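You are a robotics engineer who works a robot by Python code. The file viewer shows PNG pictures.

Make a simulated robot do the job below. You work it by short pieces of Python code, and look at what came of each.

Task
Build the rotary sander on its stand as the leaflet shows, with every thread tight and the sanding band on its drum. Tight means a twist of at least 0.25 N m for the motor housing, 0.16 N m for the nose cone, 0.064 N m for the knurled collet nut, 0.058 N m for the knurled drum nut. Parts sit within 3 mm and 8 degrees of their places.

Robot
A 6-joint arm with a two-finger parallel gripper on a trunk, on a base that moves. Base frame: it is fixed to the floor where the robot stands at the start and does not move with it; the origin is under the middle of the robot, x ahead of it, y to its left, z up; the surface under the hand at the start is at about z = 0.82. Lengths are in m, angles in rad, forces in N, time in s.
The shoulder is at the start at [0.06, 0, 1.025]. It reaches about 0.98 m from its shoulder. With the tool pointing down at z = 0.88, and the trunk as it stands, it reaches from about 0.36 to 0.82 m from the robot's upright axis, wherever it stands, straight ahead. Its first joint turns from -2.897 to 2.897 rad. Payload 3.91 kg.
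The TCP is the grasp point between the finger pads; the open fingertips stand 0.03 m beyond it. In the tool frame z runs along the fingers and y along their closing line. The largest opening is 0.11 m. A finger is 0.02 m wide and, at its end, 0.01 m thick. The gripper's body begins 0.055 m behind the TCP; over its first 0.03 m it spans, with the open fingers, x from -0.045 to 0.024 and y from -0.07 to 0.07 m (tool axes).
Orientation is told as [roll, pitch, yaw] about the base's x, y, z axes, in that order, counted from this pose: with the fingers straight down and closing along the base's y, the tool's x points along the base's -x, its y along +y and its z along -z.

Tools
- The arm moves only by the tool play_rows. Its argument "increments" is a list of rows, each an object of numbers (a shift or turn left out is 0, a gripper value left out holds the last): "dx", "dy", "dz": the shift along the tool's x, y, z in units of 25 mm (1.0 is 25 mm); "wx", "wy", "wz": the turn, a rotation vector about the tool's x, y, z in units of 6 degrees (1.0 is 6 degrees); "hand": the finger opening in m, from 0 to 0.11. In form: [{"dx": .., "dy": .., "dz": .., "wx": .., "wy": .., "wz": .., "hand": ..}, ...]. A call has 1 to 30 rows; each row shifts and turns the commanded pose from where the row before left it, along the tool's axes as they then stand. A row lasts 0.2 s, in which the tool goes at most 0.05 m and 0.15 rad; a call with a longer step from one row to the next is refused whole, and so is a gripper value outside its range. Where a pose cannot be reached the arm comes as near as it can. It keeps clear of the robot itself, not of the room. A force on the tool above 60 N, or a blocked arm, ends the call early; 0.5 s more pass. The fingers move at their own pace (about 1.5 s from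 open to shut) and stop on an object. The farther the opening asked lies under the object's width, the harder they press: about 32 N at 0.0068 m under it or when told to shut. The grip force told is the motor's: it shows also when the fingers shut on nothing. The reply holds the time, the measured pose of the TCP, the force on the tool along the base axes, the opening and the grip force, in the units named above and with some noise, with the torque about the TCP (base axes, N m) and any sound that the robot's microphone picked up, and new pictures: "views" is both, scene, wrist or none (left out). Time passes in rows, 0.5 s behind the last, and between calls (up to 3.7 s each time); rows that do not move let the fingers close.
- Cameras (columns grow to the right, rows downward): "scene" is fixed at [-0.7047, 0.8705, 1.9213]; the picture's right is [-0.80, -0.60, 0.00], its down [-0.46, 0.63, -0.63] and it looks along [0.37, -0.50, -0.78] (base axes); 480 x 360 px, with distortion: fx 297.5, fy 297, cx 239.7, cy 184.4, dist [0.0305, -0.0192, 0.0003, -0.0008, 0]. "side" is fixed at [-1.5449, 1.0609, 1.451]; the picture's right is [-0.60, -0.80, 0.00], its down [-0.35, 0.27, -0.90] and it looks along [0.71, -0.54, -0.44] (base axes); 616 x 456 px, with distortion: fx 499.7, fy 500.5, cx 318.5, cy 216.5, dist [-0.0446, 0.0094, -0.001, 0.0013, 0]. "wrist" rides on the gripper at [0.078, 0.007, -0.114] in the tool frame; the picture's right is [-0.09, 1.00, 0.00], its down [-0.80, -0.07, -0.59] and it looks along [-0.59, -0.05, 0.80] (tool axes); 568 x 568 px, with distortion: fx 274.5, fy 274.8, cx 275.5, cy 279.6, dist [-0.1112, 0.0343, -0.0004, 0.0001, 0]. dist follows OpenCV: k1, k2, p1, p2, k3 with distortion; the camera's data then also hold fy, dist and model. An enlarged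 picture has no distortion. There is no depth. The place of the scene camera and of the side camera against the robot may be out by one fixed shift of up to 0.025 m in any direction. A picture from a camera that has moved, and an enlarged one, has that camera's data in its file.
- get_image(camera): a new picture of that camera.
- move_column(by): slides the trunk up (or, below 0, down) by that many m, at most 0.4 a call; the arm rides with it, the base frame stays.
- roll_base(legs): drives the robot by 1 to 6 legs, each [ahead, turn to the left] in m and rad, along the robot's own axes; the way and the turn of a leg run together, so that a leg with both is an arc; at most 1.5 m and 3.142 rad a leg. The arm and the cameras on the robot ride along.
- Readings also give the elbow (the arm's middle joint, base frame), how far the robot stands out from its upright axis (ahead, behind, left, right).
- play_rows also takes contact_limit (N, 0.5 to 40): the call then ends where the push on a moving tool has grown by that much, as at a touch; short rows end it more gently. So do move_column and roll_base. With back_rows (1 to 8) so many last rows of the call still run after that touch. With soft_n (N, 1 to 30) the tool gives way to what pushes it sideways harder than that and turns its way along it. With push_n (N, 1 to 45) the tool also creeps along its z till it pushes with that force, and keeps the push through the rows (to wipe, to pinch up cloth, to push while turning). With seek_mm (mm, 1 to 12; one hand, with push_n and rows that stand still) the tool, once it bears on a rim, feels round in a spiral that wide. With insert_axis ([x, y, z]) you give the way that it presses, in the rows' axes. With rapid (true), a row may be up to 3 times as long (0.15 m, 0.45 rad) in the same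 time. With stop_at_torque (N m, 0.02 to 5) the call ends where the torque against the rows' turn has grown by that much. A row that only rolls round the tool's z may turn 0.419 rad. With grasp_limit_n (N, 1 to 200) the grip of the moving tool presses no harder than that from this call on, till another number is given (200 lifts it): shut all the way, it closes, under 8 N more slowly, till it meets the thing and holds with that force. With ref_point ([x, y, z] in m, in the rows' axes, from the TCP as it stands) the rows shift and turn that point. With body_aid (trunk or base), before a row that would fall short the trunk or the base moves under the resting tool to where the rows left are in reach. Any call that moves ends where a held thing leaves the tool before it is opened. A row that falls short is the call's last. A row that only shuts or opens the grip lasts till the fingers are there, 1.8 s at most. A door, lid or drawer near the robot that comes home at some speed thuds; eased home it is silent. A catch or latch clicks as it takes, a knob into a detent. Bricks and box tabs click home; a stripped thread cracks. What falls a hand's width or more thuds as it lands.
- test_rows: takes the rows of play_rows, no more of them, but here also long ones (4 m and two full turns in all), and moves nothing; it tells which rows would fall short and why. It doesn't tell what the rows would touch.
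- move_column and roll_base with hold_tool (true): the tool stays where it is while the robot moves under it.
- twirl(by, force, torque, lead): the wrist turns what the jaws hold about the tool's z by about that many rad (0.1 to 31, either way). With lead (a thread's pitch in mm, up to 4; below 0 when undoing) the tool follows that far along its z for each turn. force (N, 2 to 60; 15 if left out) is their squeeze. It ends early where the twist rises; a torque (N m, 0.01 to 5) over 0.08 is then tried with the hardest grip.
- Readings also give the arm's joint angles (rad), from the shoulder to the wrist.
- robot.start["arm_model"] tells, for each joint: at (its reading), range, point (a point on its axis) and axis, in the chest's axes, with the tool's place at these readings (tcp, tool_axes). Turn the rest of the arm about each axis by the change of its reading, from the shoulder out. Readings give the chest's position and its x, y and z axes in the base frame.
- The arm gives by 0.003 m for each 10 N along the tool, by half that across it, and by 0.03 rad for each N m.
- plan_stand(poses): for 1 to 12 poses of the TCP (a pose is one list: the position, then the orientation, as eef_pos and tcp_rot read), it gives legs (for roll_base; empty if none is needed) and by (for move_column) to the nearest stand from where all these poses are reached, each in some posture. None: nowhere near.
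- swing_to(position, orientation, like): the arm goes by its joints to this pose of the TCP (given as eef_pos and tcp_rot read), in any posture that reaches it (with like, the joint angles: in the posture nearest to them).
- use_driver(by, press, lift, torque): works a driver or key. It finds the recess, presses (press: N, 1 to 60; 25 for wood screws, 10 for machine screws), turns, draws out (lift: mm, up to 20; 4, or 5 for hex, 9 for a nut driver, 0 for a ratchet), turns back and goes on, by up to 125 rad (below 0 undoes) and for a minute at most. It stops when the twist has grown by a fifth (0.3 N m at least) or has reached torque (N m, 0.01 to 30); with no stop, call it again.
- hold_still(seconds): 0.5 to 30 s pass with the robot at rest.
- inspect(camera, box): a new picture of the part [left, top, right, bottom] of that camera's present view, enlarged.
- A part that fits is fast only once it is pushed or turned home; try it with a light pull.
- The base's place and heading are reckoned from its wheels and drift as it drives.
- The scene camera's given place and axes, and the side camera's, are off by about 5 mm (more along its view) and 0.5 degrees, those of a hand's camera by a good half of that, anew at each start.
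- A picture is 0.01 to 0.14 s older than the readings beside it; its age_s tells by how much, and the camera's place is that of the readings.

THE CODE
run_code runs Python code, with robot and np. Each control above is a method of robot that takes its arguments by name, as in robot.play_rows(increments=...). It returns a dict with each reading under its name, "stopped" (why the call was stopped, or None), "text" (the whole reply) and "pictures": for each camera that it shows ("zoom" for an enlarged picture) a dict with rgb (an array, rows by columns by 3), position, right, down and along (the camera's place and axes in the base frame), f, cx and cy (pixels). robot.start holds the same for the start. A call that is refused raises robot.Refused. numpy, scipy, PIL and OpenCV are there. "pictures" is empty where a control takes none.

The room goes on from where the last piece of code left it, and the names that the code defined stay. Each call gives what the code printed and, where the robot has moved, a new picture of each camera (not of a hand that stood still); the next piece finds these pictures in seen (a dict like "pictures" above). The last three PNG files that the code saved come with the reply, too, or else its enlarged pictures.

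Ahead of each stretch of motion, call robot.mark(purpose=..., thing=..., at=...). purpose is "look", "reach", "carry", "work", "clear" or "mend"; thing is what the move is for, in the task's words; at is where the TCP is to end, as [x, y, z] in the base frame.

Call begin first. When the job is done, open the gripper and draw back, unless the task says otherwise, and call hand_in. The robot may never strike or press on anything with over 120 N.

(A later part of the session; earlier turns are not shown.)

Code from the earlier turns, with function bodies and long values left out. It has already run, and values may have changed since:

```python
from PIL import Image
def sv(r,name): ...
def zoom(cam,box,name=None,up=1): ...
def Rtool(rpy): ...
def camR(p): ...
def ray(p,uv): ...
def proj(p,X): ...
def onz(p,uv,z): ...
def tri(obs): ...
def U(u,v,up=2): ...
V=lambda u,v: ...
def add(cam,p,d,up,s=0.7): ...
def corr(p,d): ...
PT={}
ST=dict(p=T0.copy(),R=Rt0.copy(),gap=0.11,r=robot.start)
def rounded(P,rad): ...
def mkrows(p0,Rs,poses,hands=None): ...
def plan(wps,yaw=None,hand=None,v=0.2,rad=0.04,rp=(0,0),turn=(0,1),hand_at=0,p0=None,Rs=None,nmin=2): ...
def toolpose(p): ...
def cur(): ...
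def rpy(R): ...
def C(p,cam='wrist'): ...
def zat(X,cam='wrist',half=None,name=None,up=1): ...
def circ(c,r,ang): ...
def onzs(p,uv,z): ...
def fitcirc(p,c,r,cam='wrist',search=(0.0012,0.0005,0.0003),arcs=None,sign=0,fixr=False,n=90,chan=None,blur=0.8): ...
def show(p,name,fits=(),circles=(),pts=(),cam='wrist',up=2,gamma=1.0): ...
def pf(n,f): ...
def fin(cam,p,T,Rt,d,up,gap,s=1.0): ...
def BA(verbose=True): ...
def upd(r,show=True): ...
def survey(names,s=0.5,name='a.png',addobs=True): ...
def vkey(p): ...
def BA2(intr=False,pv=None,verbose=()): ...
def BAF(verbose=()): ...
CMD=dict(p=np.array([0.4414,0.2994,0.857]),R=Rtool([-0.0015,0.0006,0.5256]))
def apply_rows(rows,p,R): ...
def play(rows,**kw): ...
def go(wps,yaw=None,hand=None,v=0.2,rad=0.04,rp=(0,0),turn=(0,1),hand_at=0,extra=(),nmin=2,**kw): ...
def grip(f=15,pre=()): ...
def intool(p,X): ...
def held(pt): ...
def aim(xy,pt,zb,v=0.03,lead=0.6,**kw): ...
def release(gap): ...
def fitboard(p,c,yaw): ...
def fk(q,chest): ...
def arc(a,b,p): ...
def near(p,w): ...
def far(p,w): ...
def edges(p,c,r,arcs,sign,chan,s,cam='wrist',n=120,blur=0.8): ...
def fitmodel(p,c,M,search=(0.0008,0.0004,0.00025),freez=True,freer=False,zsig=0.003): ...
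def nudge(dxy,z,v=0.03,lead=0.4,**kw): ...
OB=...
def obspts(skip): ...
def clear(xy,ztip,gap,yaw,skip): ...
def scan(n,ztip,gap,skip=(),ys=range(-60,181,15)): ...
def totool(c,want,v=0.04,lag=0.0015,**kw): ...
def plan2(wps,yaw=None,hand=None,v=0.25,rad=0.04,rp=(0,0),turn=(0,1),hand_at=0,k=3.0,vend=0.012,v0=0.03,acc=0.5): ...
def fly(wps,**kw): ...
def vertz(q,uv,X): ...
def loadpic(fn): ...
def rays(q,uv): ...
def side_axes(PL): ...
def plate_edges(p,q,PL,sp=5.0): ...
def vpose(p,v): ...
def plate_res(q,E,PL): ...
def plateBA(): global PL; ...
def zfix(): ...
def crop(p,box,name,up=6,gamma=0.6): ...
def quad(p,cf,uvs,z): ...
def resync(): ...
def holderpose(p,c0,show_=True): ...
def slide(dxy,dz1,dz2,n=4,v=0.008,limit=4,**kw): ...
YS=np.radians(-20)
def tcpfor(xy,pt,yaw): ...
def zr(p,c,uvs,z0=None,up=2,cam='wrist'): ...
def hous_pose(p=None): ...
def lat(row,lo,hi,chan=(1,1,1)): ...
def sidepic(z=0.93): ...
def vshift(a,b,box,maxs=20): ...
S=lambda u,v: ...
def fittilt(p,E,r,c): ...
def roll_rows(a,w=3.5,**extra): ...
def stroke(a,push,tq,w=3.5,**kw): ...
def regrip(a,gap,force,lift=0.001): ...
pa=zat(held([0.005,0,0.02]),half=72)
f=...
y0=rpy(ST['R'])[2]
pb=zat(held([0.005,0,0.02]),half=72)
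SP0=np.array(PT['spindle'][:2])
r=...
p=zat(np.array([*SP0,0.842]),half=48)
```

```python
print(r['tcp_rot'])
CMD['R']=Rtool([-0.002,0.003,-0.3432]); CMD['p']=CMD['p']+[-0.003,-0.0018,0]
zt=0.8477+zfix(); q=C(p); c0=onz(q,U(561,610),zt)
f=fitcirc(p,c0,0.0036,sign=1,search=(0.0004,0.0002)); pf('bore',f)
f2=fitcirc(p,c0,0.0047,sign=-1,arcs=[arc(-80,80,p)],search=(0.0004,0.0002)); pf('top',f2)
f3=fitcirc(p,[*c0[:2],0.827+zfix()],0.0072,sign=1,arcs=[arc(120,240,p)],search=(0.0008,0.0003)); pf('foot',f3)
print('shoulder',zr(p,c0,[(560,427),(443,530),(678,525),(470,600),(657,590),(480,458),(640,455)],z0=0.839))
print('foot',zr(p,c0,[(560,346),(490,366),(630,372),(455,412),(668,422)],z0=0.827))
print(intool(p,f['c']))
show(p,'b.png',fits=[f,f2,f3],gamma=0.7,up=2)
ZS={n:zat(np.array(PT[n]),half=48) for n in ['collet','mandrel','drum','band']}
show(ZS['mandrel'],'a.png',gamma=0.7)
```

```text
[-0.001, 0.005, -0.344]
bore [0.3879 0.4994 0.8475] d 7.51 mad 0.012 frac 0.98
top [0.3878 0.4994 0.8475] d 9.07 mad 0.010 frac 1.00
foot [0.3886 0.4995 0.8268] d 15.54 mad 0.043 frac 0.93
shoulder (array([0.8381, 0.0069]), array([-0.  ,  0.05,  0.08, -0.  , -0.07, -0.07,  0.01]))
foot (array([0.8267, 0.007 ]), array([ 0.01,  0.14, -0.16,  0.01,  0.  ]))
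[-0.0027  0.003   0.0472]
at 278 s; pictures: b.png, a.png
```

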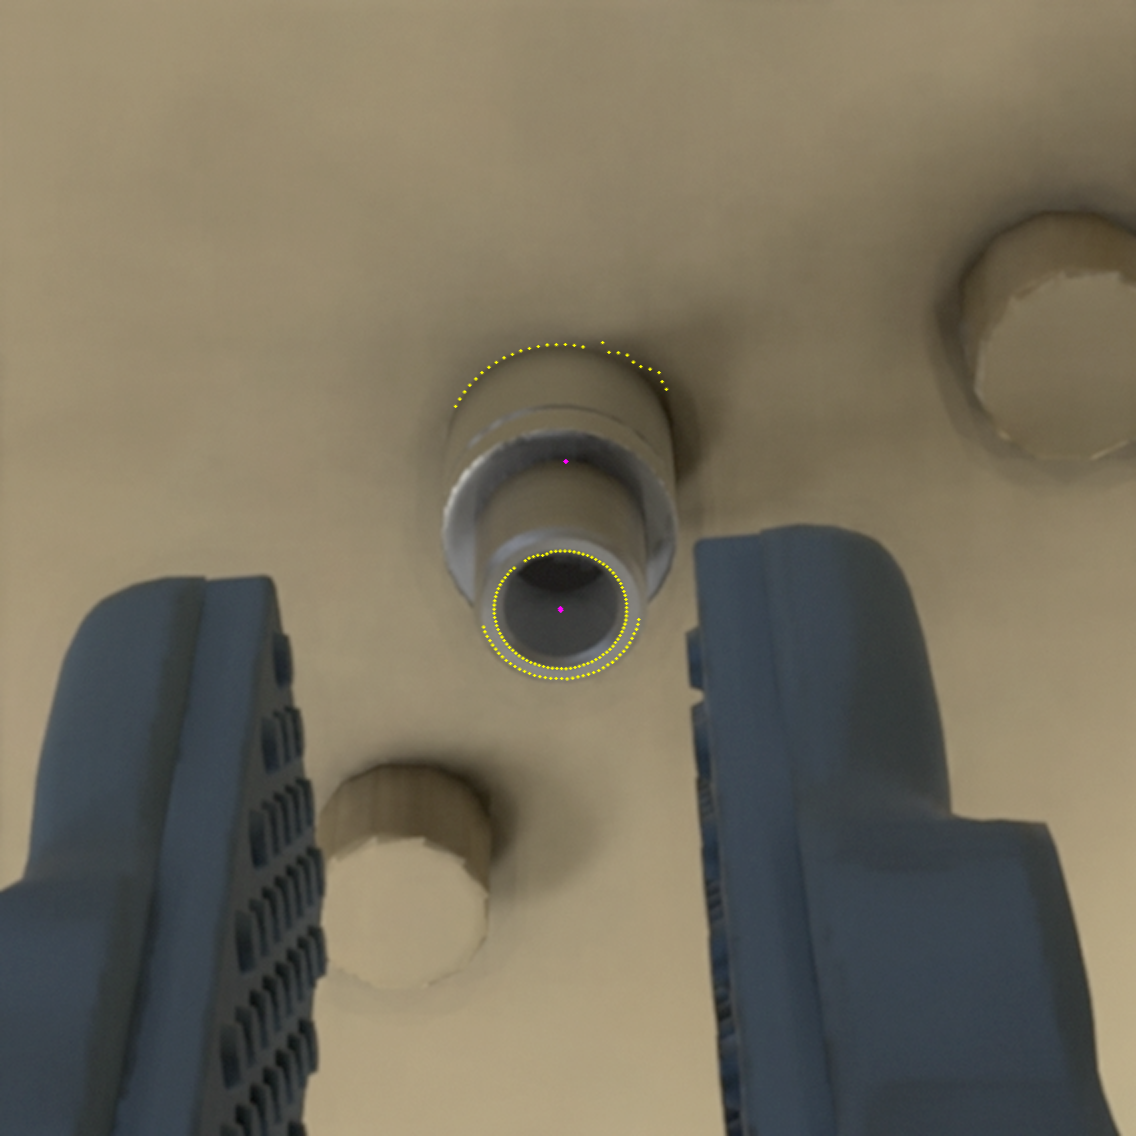

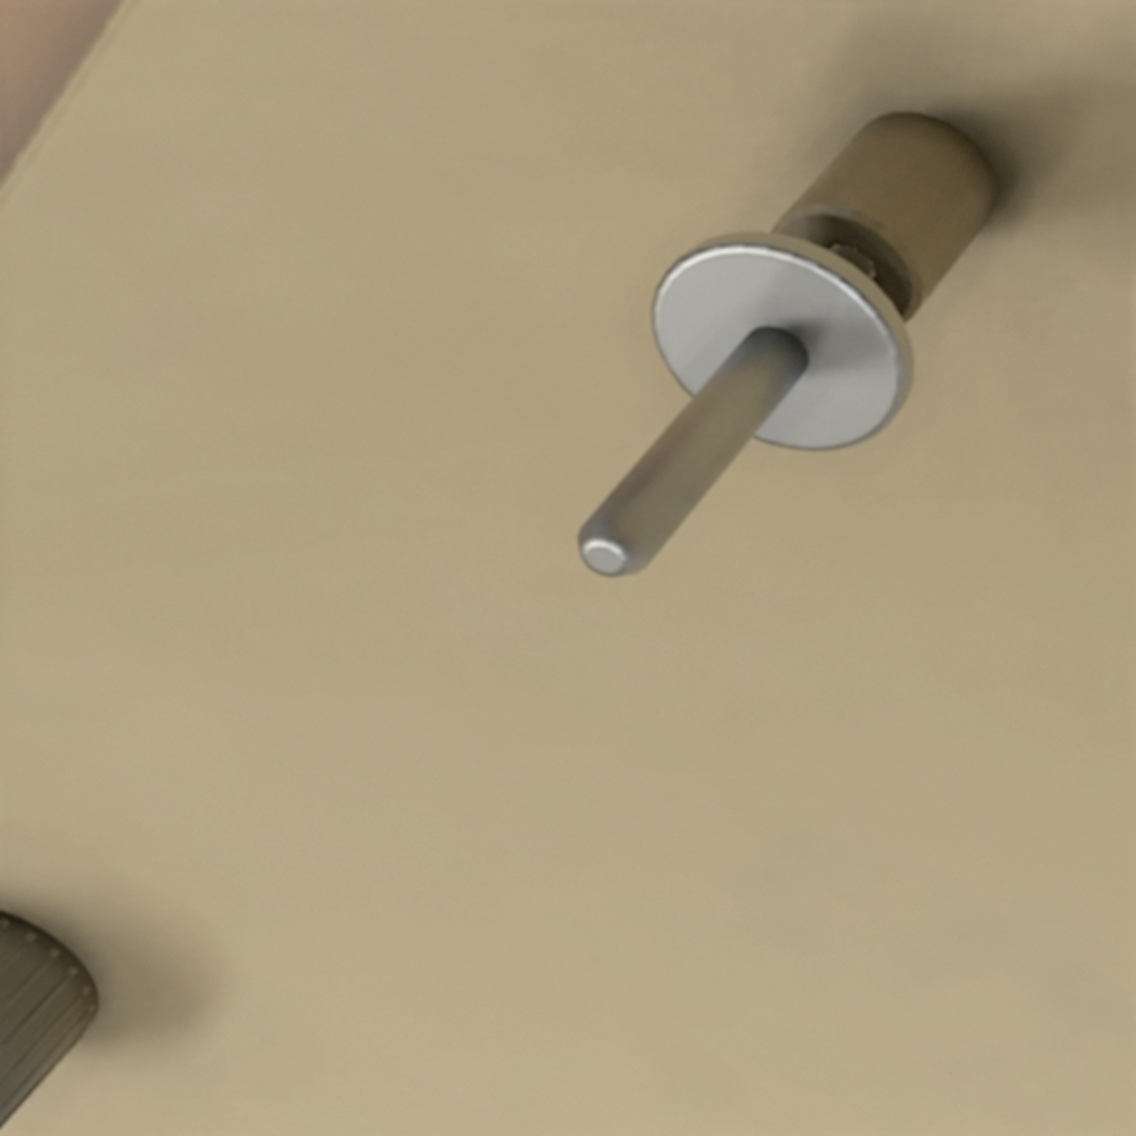

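```python
SPIN=[(0.003755,0,None,1),(0.004535,0,[(-70,70)],-1)]
d=np.array([0.0026,0.0015,-(0.0472-0.0222)])
r=go([CMD['p']+d*[1,1,0.4],CMD['p']+d],v=0.045,rad=0.002)
p=zat(held([0,0,0.025]),half=48); f=fitmodel(p,held([0,0,0.0222]),SPIN,search=(0.002,0.0006,0.0002),freez=False); show(p,'a.png',fits=[f],gamma=0.7,up=2)
f=fitmodel(p,f['c'],SPIN,search=(0.0002,),freez=True,zsig=0.02)
```

```text
t 278.7 TCP [0.3882 0.4986 0.8699] rpy [ 0.0064 -0.0008 -0.3432] | eef [0.3874, 0.4979, 0.8695] F [0.5, 0.3, -0.3] T [0.03, 0.01, -0.02] gap 0.0195 grip 0.1 stop None
   err mm [ 0.1686 -0.2149  1.9219] cmd rpy [ 0.      0.     -0.3432]
fit [0.3884 0.4988 0.8477] tool [-0.0001  0.      0.0222] mad 0.035 frac [np.float64(0.96), np.float64(0.89)] 
fit [0.3879 0.499  0.8485] tool [0.0004 0.0001 0.0214] mad 0.018 frac [np.float64(0.98), np.float64(0.83)]
at 279 s; pictures: scene, wrist, side, a.png
```

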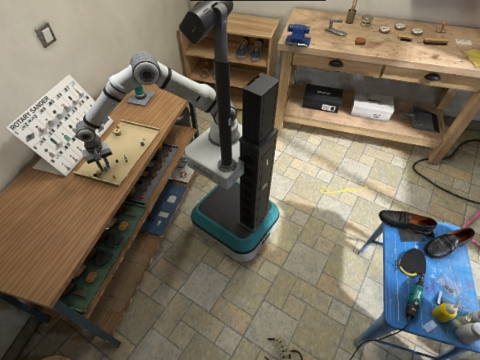

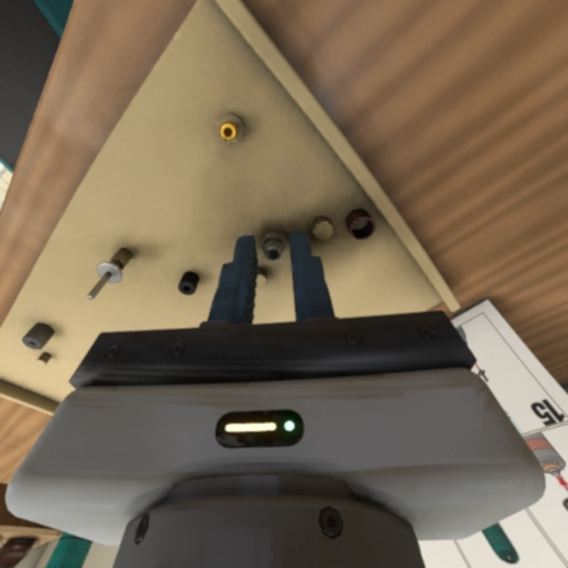

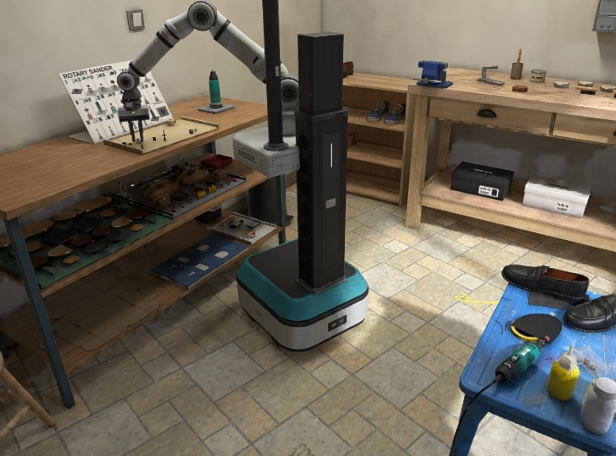

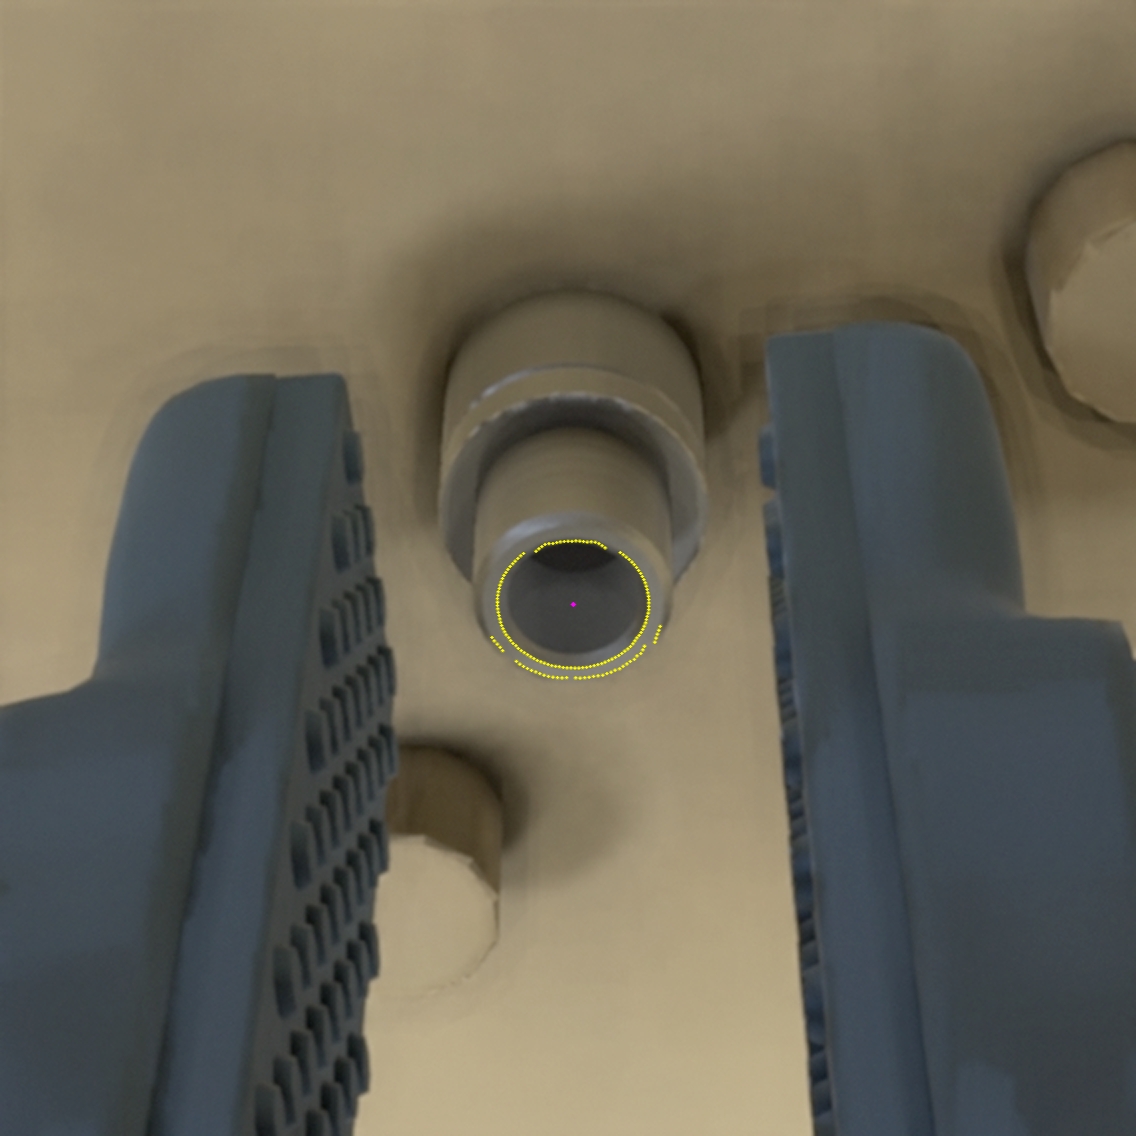

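```python
r=grip(18); OB.pop('spindle',None)
p=zat(held([0,0,0.025]),half=48); f=fitmodel(p,held([0,0,0.0220]),SPIN,search=(0.001,0.0005,0.0002),freez=False); PSP=intool(p,f['c'])
xy=np.array([0.7002,0.0018])
robot.mark(purpose='carry',thing='spindle',at=[0.7008,0.0018,1.047])
r=fly([[CMD['p'][0],CMD['p'][1],0.95],[0.55,0.24,1.07],[xy[0]-0.015,xy[1]+0.025,1.105],[xy[0],xy[1],1.098],[xy[0],xy[1],1.074]],yaw=YS,rad=0.03)
p=zat(np.array([0.7012,0.0016,1.025]),half=48); show(p,'b.png',gamma=0.7)
ps=sidepic(1.03); crop(ps,[255,160,365,290],'a.png',up=8,gamma=0.8)
```

```text
t 279.7 TCP [0.3883 0.4989 0.8698] rpy [ 0.0059 -0.0007 -0.3433] | eef [0.3876, 0.4981, 0.8694] F [0.1, 0.8, 0.9] T [0.01, -0.01, -0.01] gap 0.009 grip 19.4 stop None
  >> mean force: [-0.12, -0.04, -0.07]
   err mm [0.3354 0.0304 1.8165] cmd rpy [ 0.      0.     -0.3432]
fit [0.3884 0.499  0.8478] tool [ 0.    -0.     0.022] mad 0.026 frac [np.float64(0.7), np.float64(0.43)] 
19 rows
t 283.9 TCP [0.7006 0.0011 1.073 ] rpy [ 0.0039 -0.004  -0.3505] | eef [0.6996, 0.0001, 1.0737] F [-0.6, -0.2, -0.5] T [-0.01, 0.0, 0.05] gap 0.009 grip 18.8 stop None
   err mm [ 0.3758 -0.6885 -1.0115] cmd rpy [ 0.      0.     -0.3491]
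at 284 s; pictures: scene, wrist, side, b.png, a.png
```

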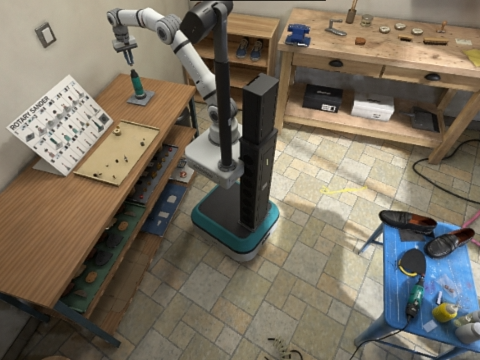

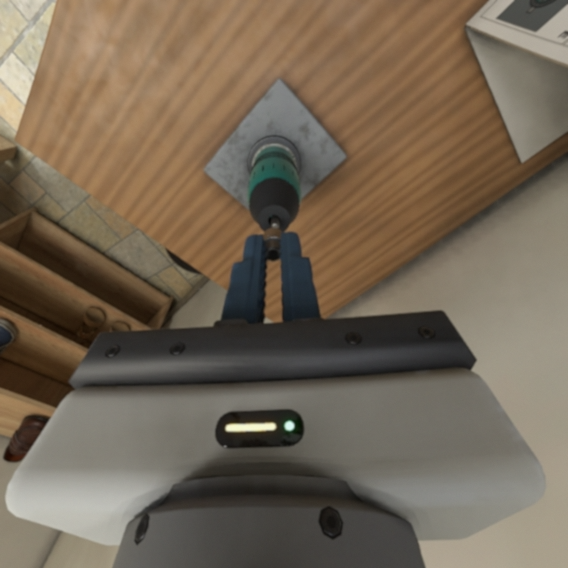

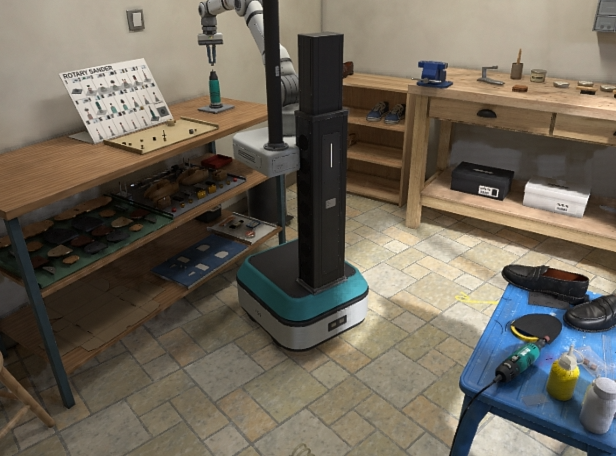

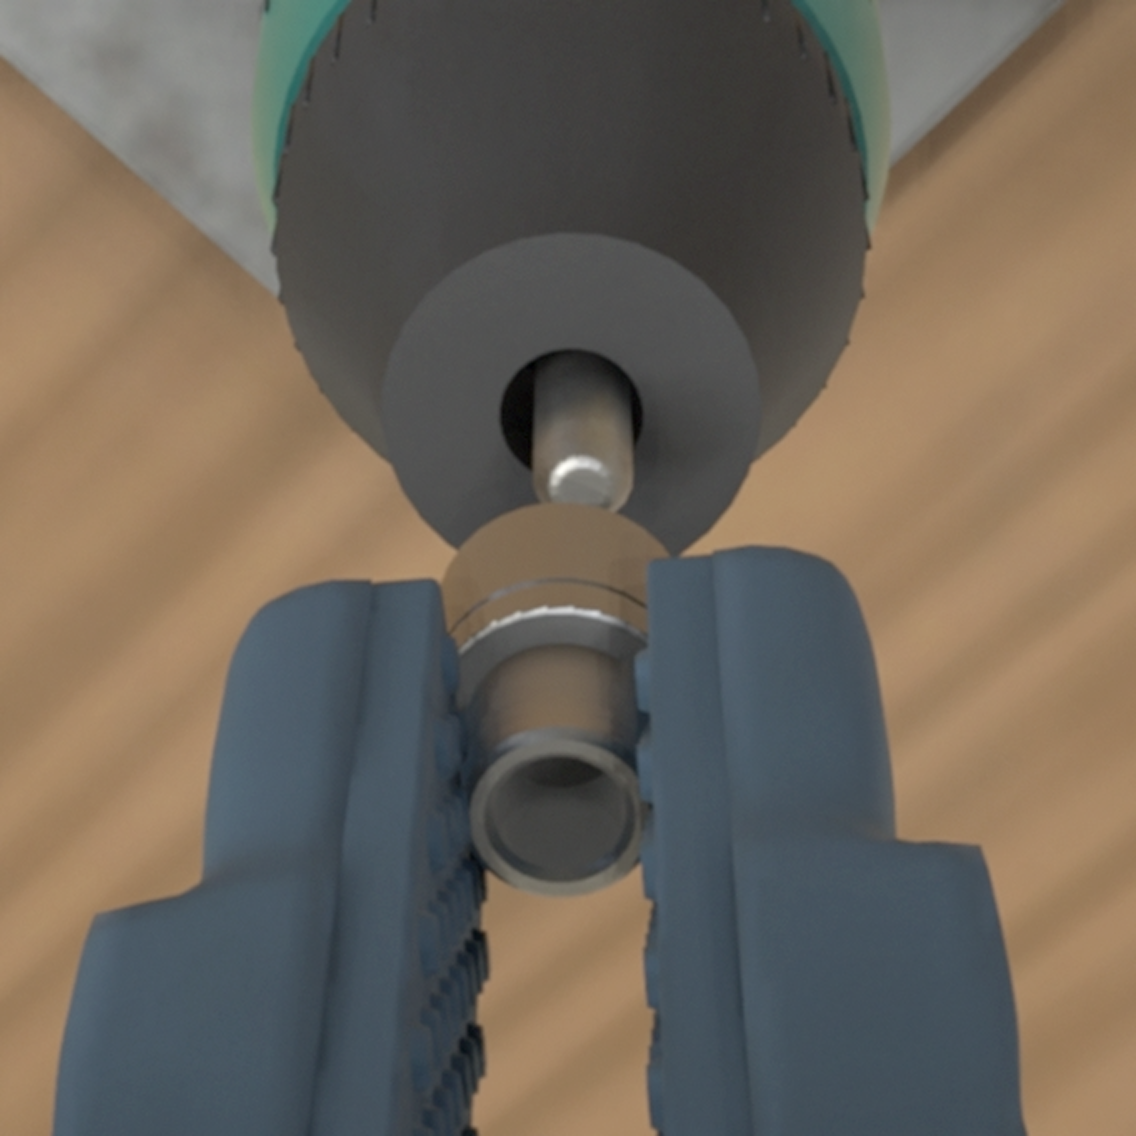

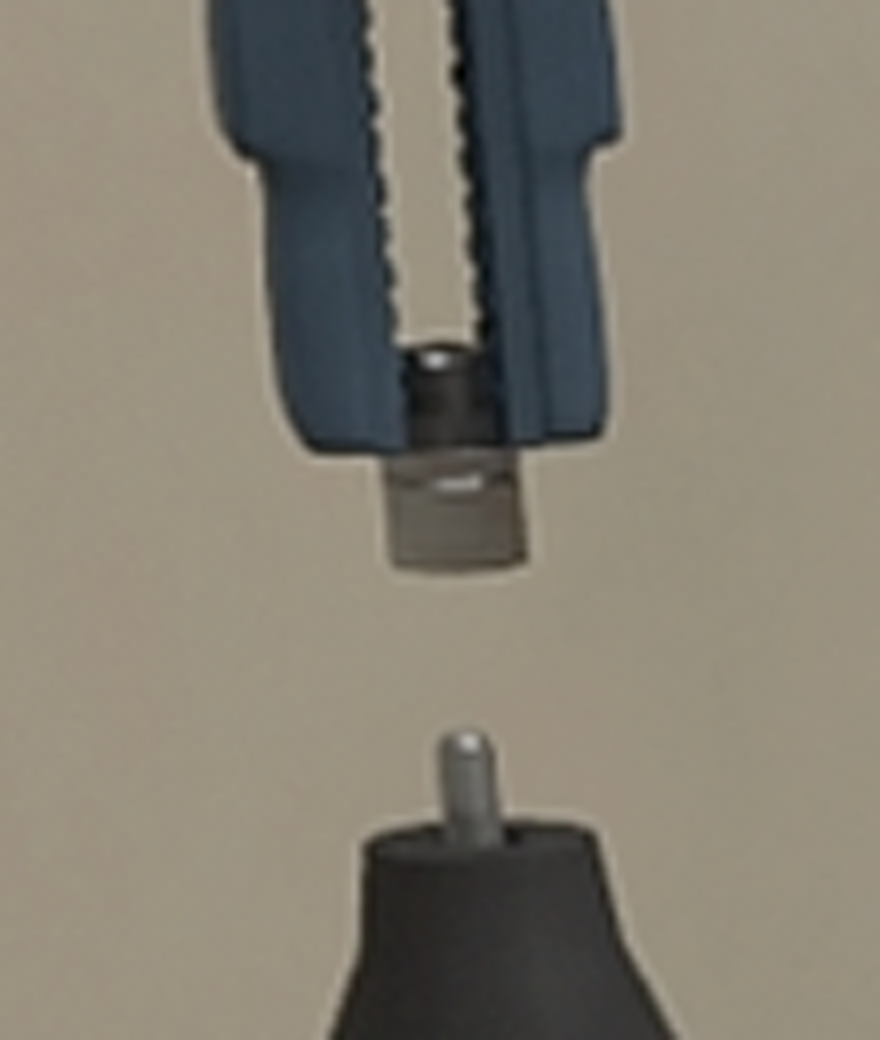

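```python
q=C(p); qs=C(ps,'side')
f=fitmodel(p,held(PSP),[(0.003755,0,None,0),(0.004535,0,[(-50,50)],0)],search=(0.0005,0.0003,0.0002),freez=False); 
ff=fitcirc(p,held(PSP+[0,0,0.0208]),0.007,sign=0,arcs=[arc(135,225,p)],search=(0.0006,0.0003),fixr=True); print('foot',ff['c'],intool(p,ff['c']))
fn=fitmodel(p,[0.7008,0.0018,1.0037],[(0.01178,0,[(60,300)],0),(0.00445,0,[(70,290)],1)],search=(0.002,0.0006,0.0002),freez=True,zsig=0.02)
S=lambda u,v:((u+.5)/8-.5+255,(v+.5)/8-.5+160); ax=fn['c']
zs={k:vertz(qs,S(*uv),ax) for k,uv in dict(tip=(466,734),foot=(460,562),nose=(481,841),top=(438,351)).items()}; print(zs)
zt=ff['c'][2]-(zs['foot']-zs['tip']); tip=onz(q,U(580,486),zt); print('tip',tip,'offset',1000*(tip-ff['c']),'tip-nose',1000*(tip-fn['c']))
show(p,'b.png',fits=[f,ff,fn],gamma=0.7,up=1.5)
```

```text
fit [0.7007 0.0011 1.051 ] tool [-0.0001 -0.      0.022 ] mad 0.034 frac [np.float64(0.95), np.float64(0.88)] 
foot [0.7006 0.0013 1.0302] [ 0.0002 -0.      0.0428]
fit [0.7013 0.0015 1.0029] tool [-0.0003  0.0004  0.0701] mad 0.014 frac [np.float64(0.96), np.float64(1.0)] 
{'tip': np.float64(1.0134869548401715), 'foot': np.float64(1.0304895840695336), 'nose': np.float64(1.002809872006545), 'top': np.float64(1.0512558411414714)}
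tip [0.7013 0.0021 1.0132] offset [  0.7252   0.834  -17.0026] tip-nose [ 0.0168  0.5735 10.303 ]
at 284 s; pictures: b.png
```

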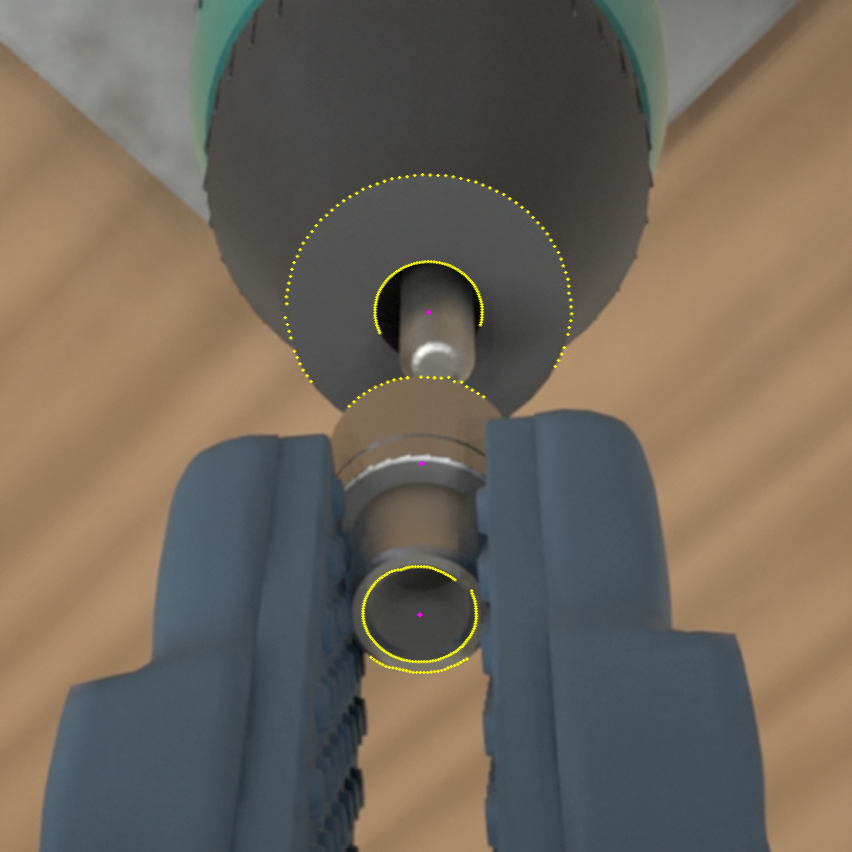

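```python
r=nudge([0.0008,0.0003],CMD['p'][2]-0.030,v=0.02,lead=0.2,contact_limit=3.5)
p=zat(np.array([0.7012,0.0016,1.015]),half=48)
fn=fitmodel(p,[*ST['p'][:2],1.0029+zfix()],[(0.01178,0,[(110,250)],0)],search=(0.002,0.0006,0.0002),freez=False)
print('foot',held(PSP+[0,0,0.0208]))
show(p,'b.png',fits=[fn],gamma=0.7)
ps=sidepic(1.03); crop(ps,[270,200,350,290],'a.png',up=11,gamma=0.8)
```

```text
t 286.3 TCP [0.6985 0.0035 1.0487] rpy [ 0.0042 -0.0058 -0.3522] | eef [0.6993, 0.001, 1.0475] F [1.0, 0.0, 3.2] T [-0.02, 0.03, 0.04] gap 0.009 grip 19.0 stop None
  >> heard: snap
   err mm [-2.4779  1.3515  4.7272] cmd rpy [ 0.      0.     -0.3491]
fit [0.6991 0.0027 1.0037] tool [-0.0005 -0.0007  0.045 ] mad 0.023 frac [np.float64(1.0)] 
foot [0.6988 0.0035 1.0059]
at 286 s; pictures: scene, wrist, side, b.png, a.png
```

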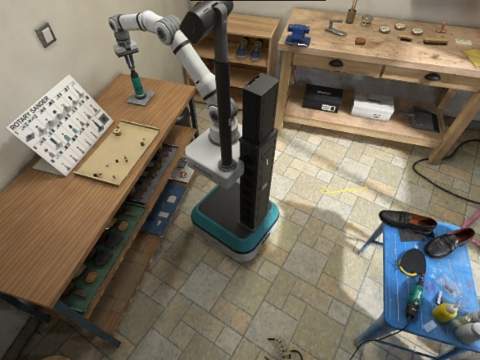

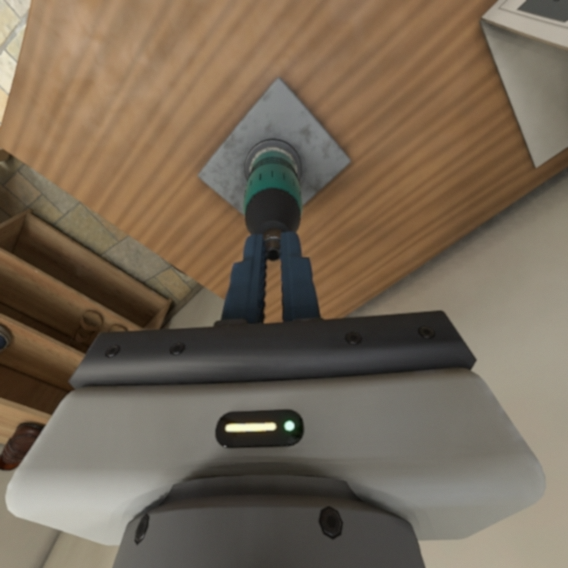

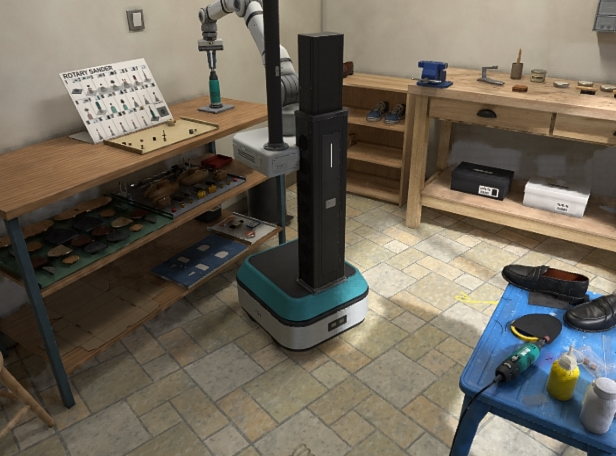

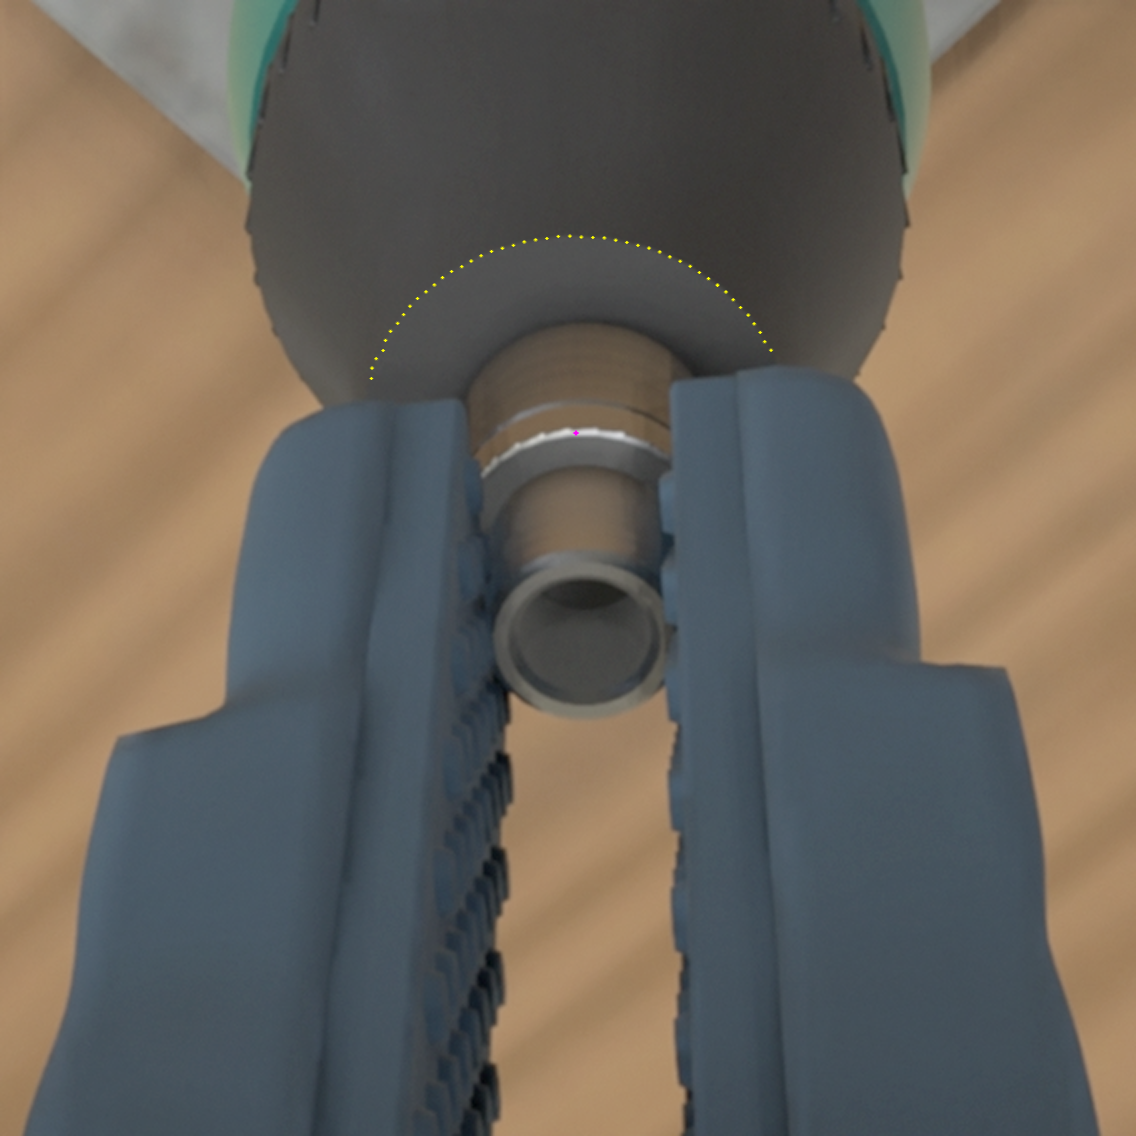

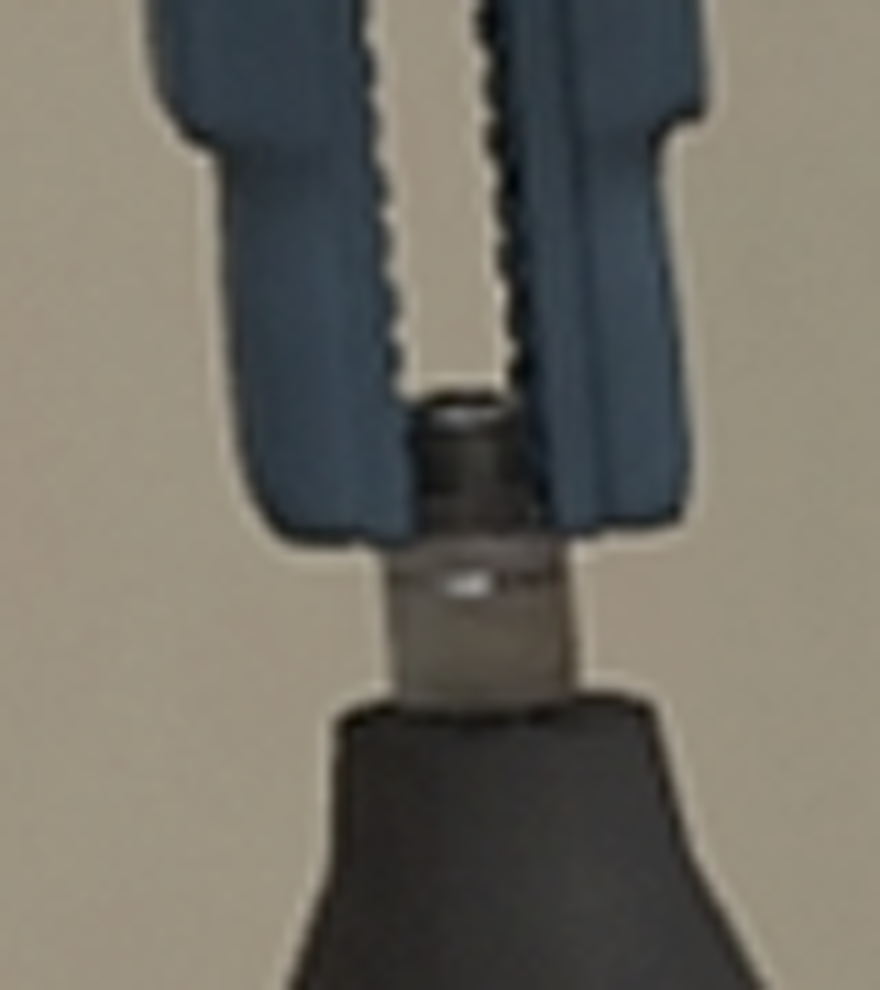

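```python
robot.mark(purpose='clear',thing='spindle',at=[0.701,0.002,1.08])
release(0.018)
p=zat(np.array([0.7012,0.0016,1.02]),half=48); show(p,'a.png',gamma=0.7,up=1.5); PSPIN=p
CL0=np.array(PT['collet'][:2])
robot.mark(purpose='reach',thing='collet',at=[CL0[0],CL0[1],0.866])
r=fly([[CMD['p'][0],CMD['p'][1],1.095],[CL0[0]+0.035,CL0[1]-0.045,0.97],[CL0[0],CL0[1],0.925],[CL0[0]-0.0005,CL0[1]-0.0005,0.884]],yaw=YS,rad=0.03)
p=zat(np.array([*CL0,0.838]),half=48); show(p,'b.png',gamma=0.7)
```

```text
t 286.9 TCP [0.6988 0.0037 1.0485] rpy [ 0.0043 -0.0071 -0.3522] | eef [0.6995, 0.0013, 1.0473] F [-0.1, 2.6, 3.9] T [-0.02, 0.0, 0.01] gap 0.0179 grip 0.1 stop None
  >> mean force: [-0.08, 0.19, 3.65]
   err mm [-2.2373  1.6166  4.5262] cmd rpy [ 0.      0.     -0.3491]
20 rows
t 291.2 TCP [0.3204 0.5073 0.8831] rpy [ 0.0027 -0.0057 -0.3518] | eef [0.3202, 0.5066, 0.883] F [0.3, 0.2, 0.4] T [-0.02, 0.02, 0.03] gap 0.018 grip 0.0 stop None
   err mm [-0.2885  0.7975 -0.8708] cmd rpy [ 0.      0.     -0.3491]
at 291 s; pictures: scene, wrist, side, a.png, b.png
```

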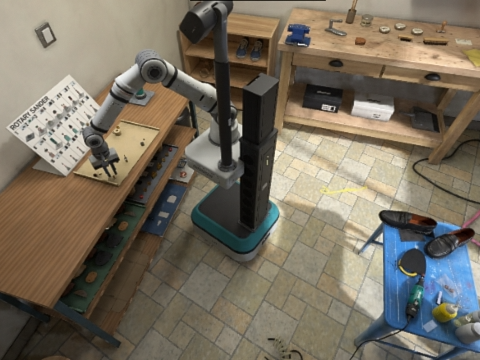

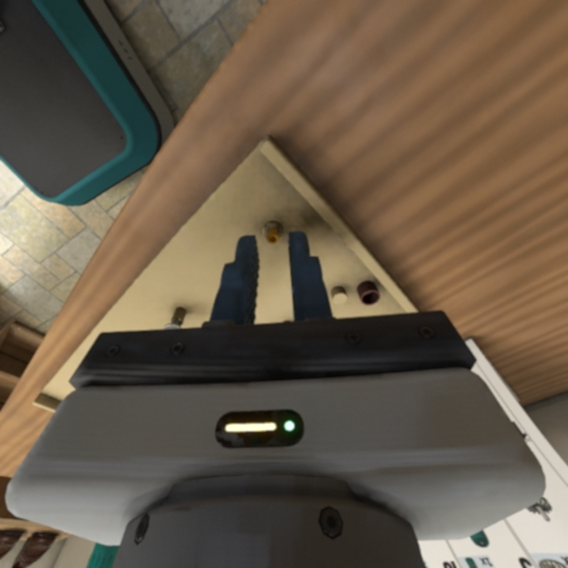

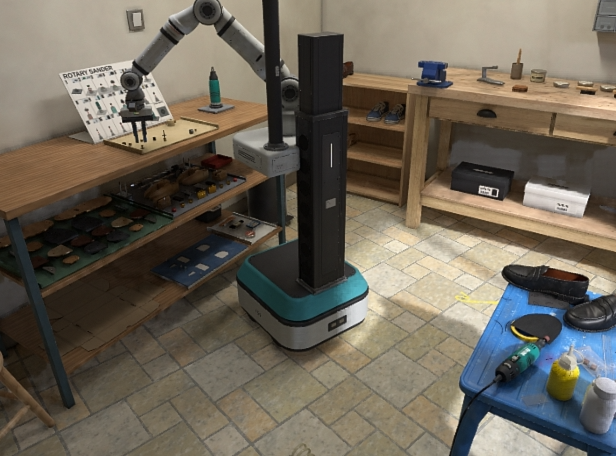

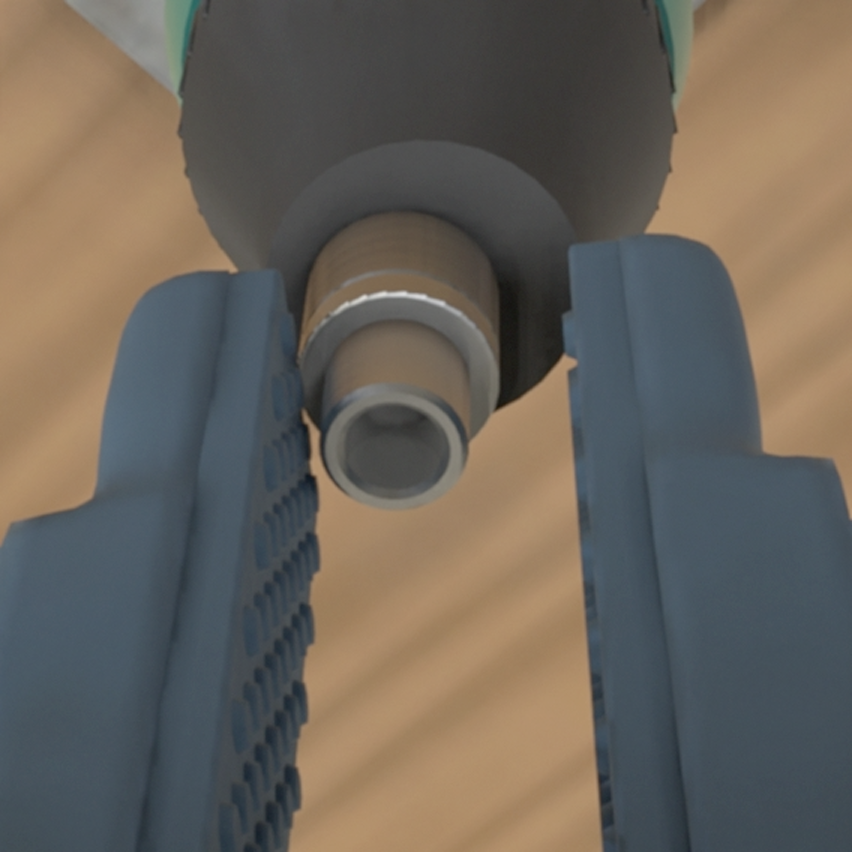

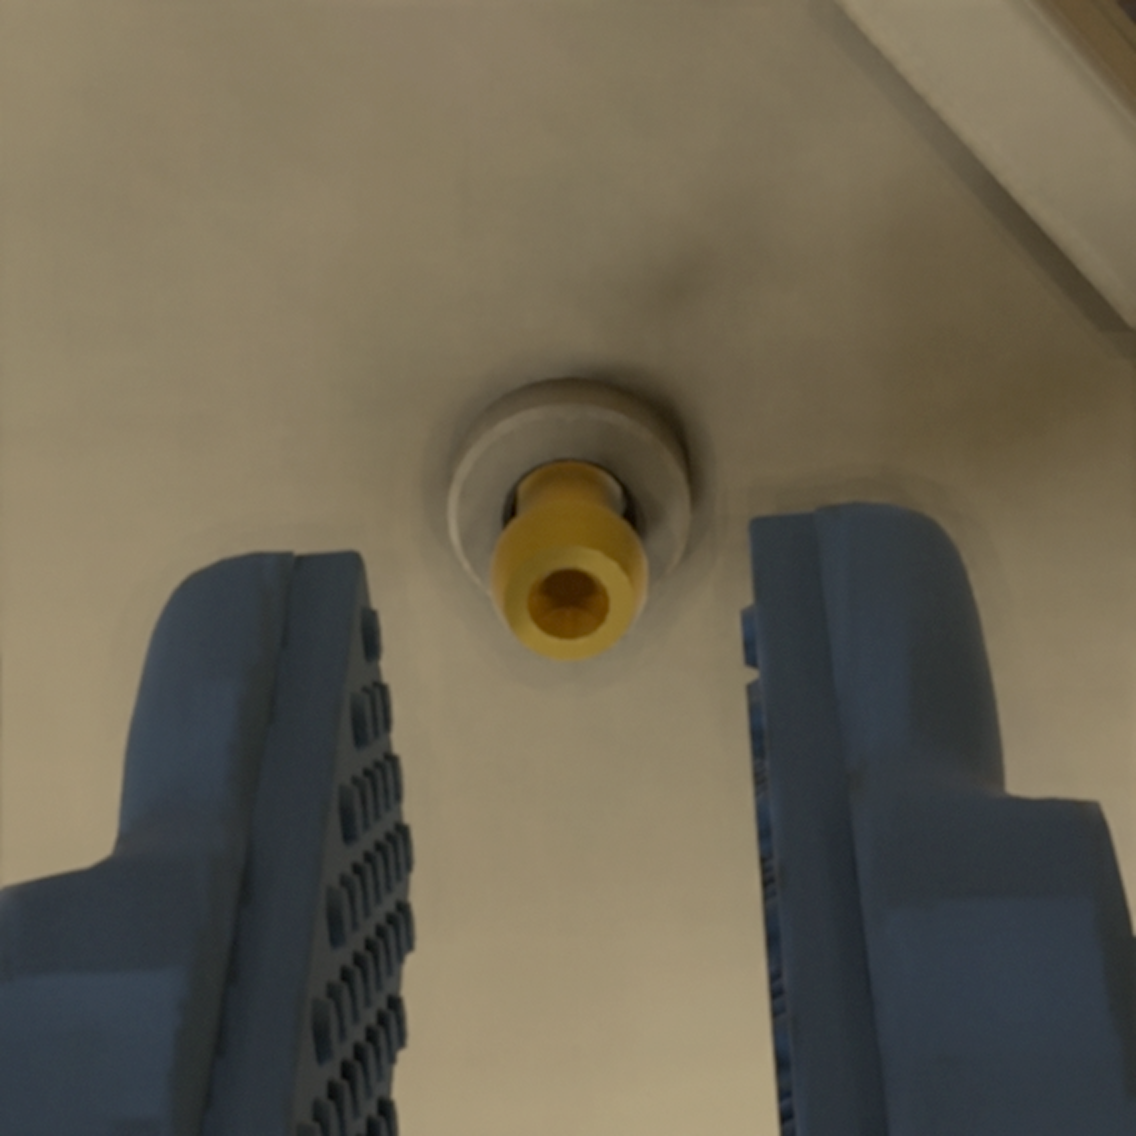

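```python
ps=sidepic(1.03); crop(ps,[270,200,350,290],'a.png',up=11,gamma=0.8)
qs=C(ps,'side'); im=ps['rgb'].astype(float); ax=np.array([0.7012,0.0016,1.01])
for row in (240,244,248,254,258,262,268,272,276): print(row,lat(row,292,340))
q=C(p); zt=0.8413+zfix(); c0=onz(q,U(568,604),zt)
f=fitcirc(p,c0,0.0022,sign=1,search=(0.0004,0.0002)); pf('bore',f)
f2=fitcirc(p,c0,0.0035,sign=0,search=(0.0003,0.0002)); pf('top',f2)
print('head',zr(p,c0,[(490,578),(649,577),(569,501),(520,517),(620,519)],z0=0.838))
print('socket top',zr(p,c0,[(448,510),(692,508),(570,403),(470,572),(672,568)],z0=0.83))
print(intool(p,f['c']))
show(p,'b.png',fits=[f,f2],gamma=0.7,up=2)
pz=zat(np.array([*CL0,0.836]),'side',half=52); crop(pz,[280,195,340,255],'c.png',up=14,gamma=0.7)
```

```text
240 (np.float64(1.0225), np.float64(0.48), np.float64(12.5))
244 (np.float64(1.0193), np.float64(0.48), np.float64(12.2))
248 (np.float64(1.0161), np.float64(0.35), np.float64(17.3))
254 (np.float64(1.0114), np.float64(0.53), np.float64(17.2))
258 (np.float64(1.0082), np.float64(0.47), np.float64(17.4))
262 (np.float64(1.005), np.float64(0.61), np.float64(17.3))
268 (np.float64(1.0002), np.float64(-0.09), np.float64(30.2))
272 (np.float64(0.997), np.float64(-0.09), np.float64(31.4))
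276 (np.float64(0.9938), np.float64(-0.15), np.float64(32.6))
bore [0.3209 0.5069 0.8416] d 4.48 mad 0.018 frac 0.97
top [0.3209 0.5069 0.8416] d 7.14 mad 0.015 frac 0.94
head (array([0.8381, 0.0044]), array([-0.06,  0.08,  0.04, -0.05, -0.  ]))
socket top (array([0.8308, 0.007 ]), array([-0.01,  0.15, -0.06, -0.08, -0.01]))
[-0.0005 -0.0004  0.0416]
at 291 s; pictures: a.png, b.png, c.png
```

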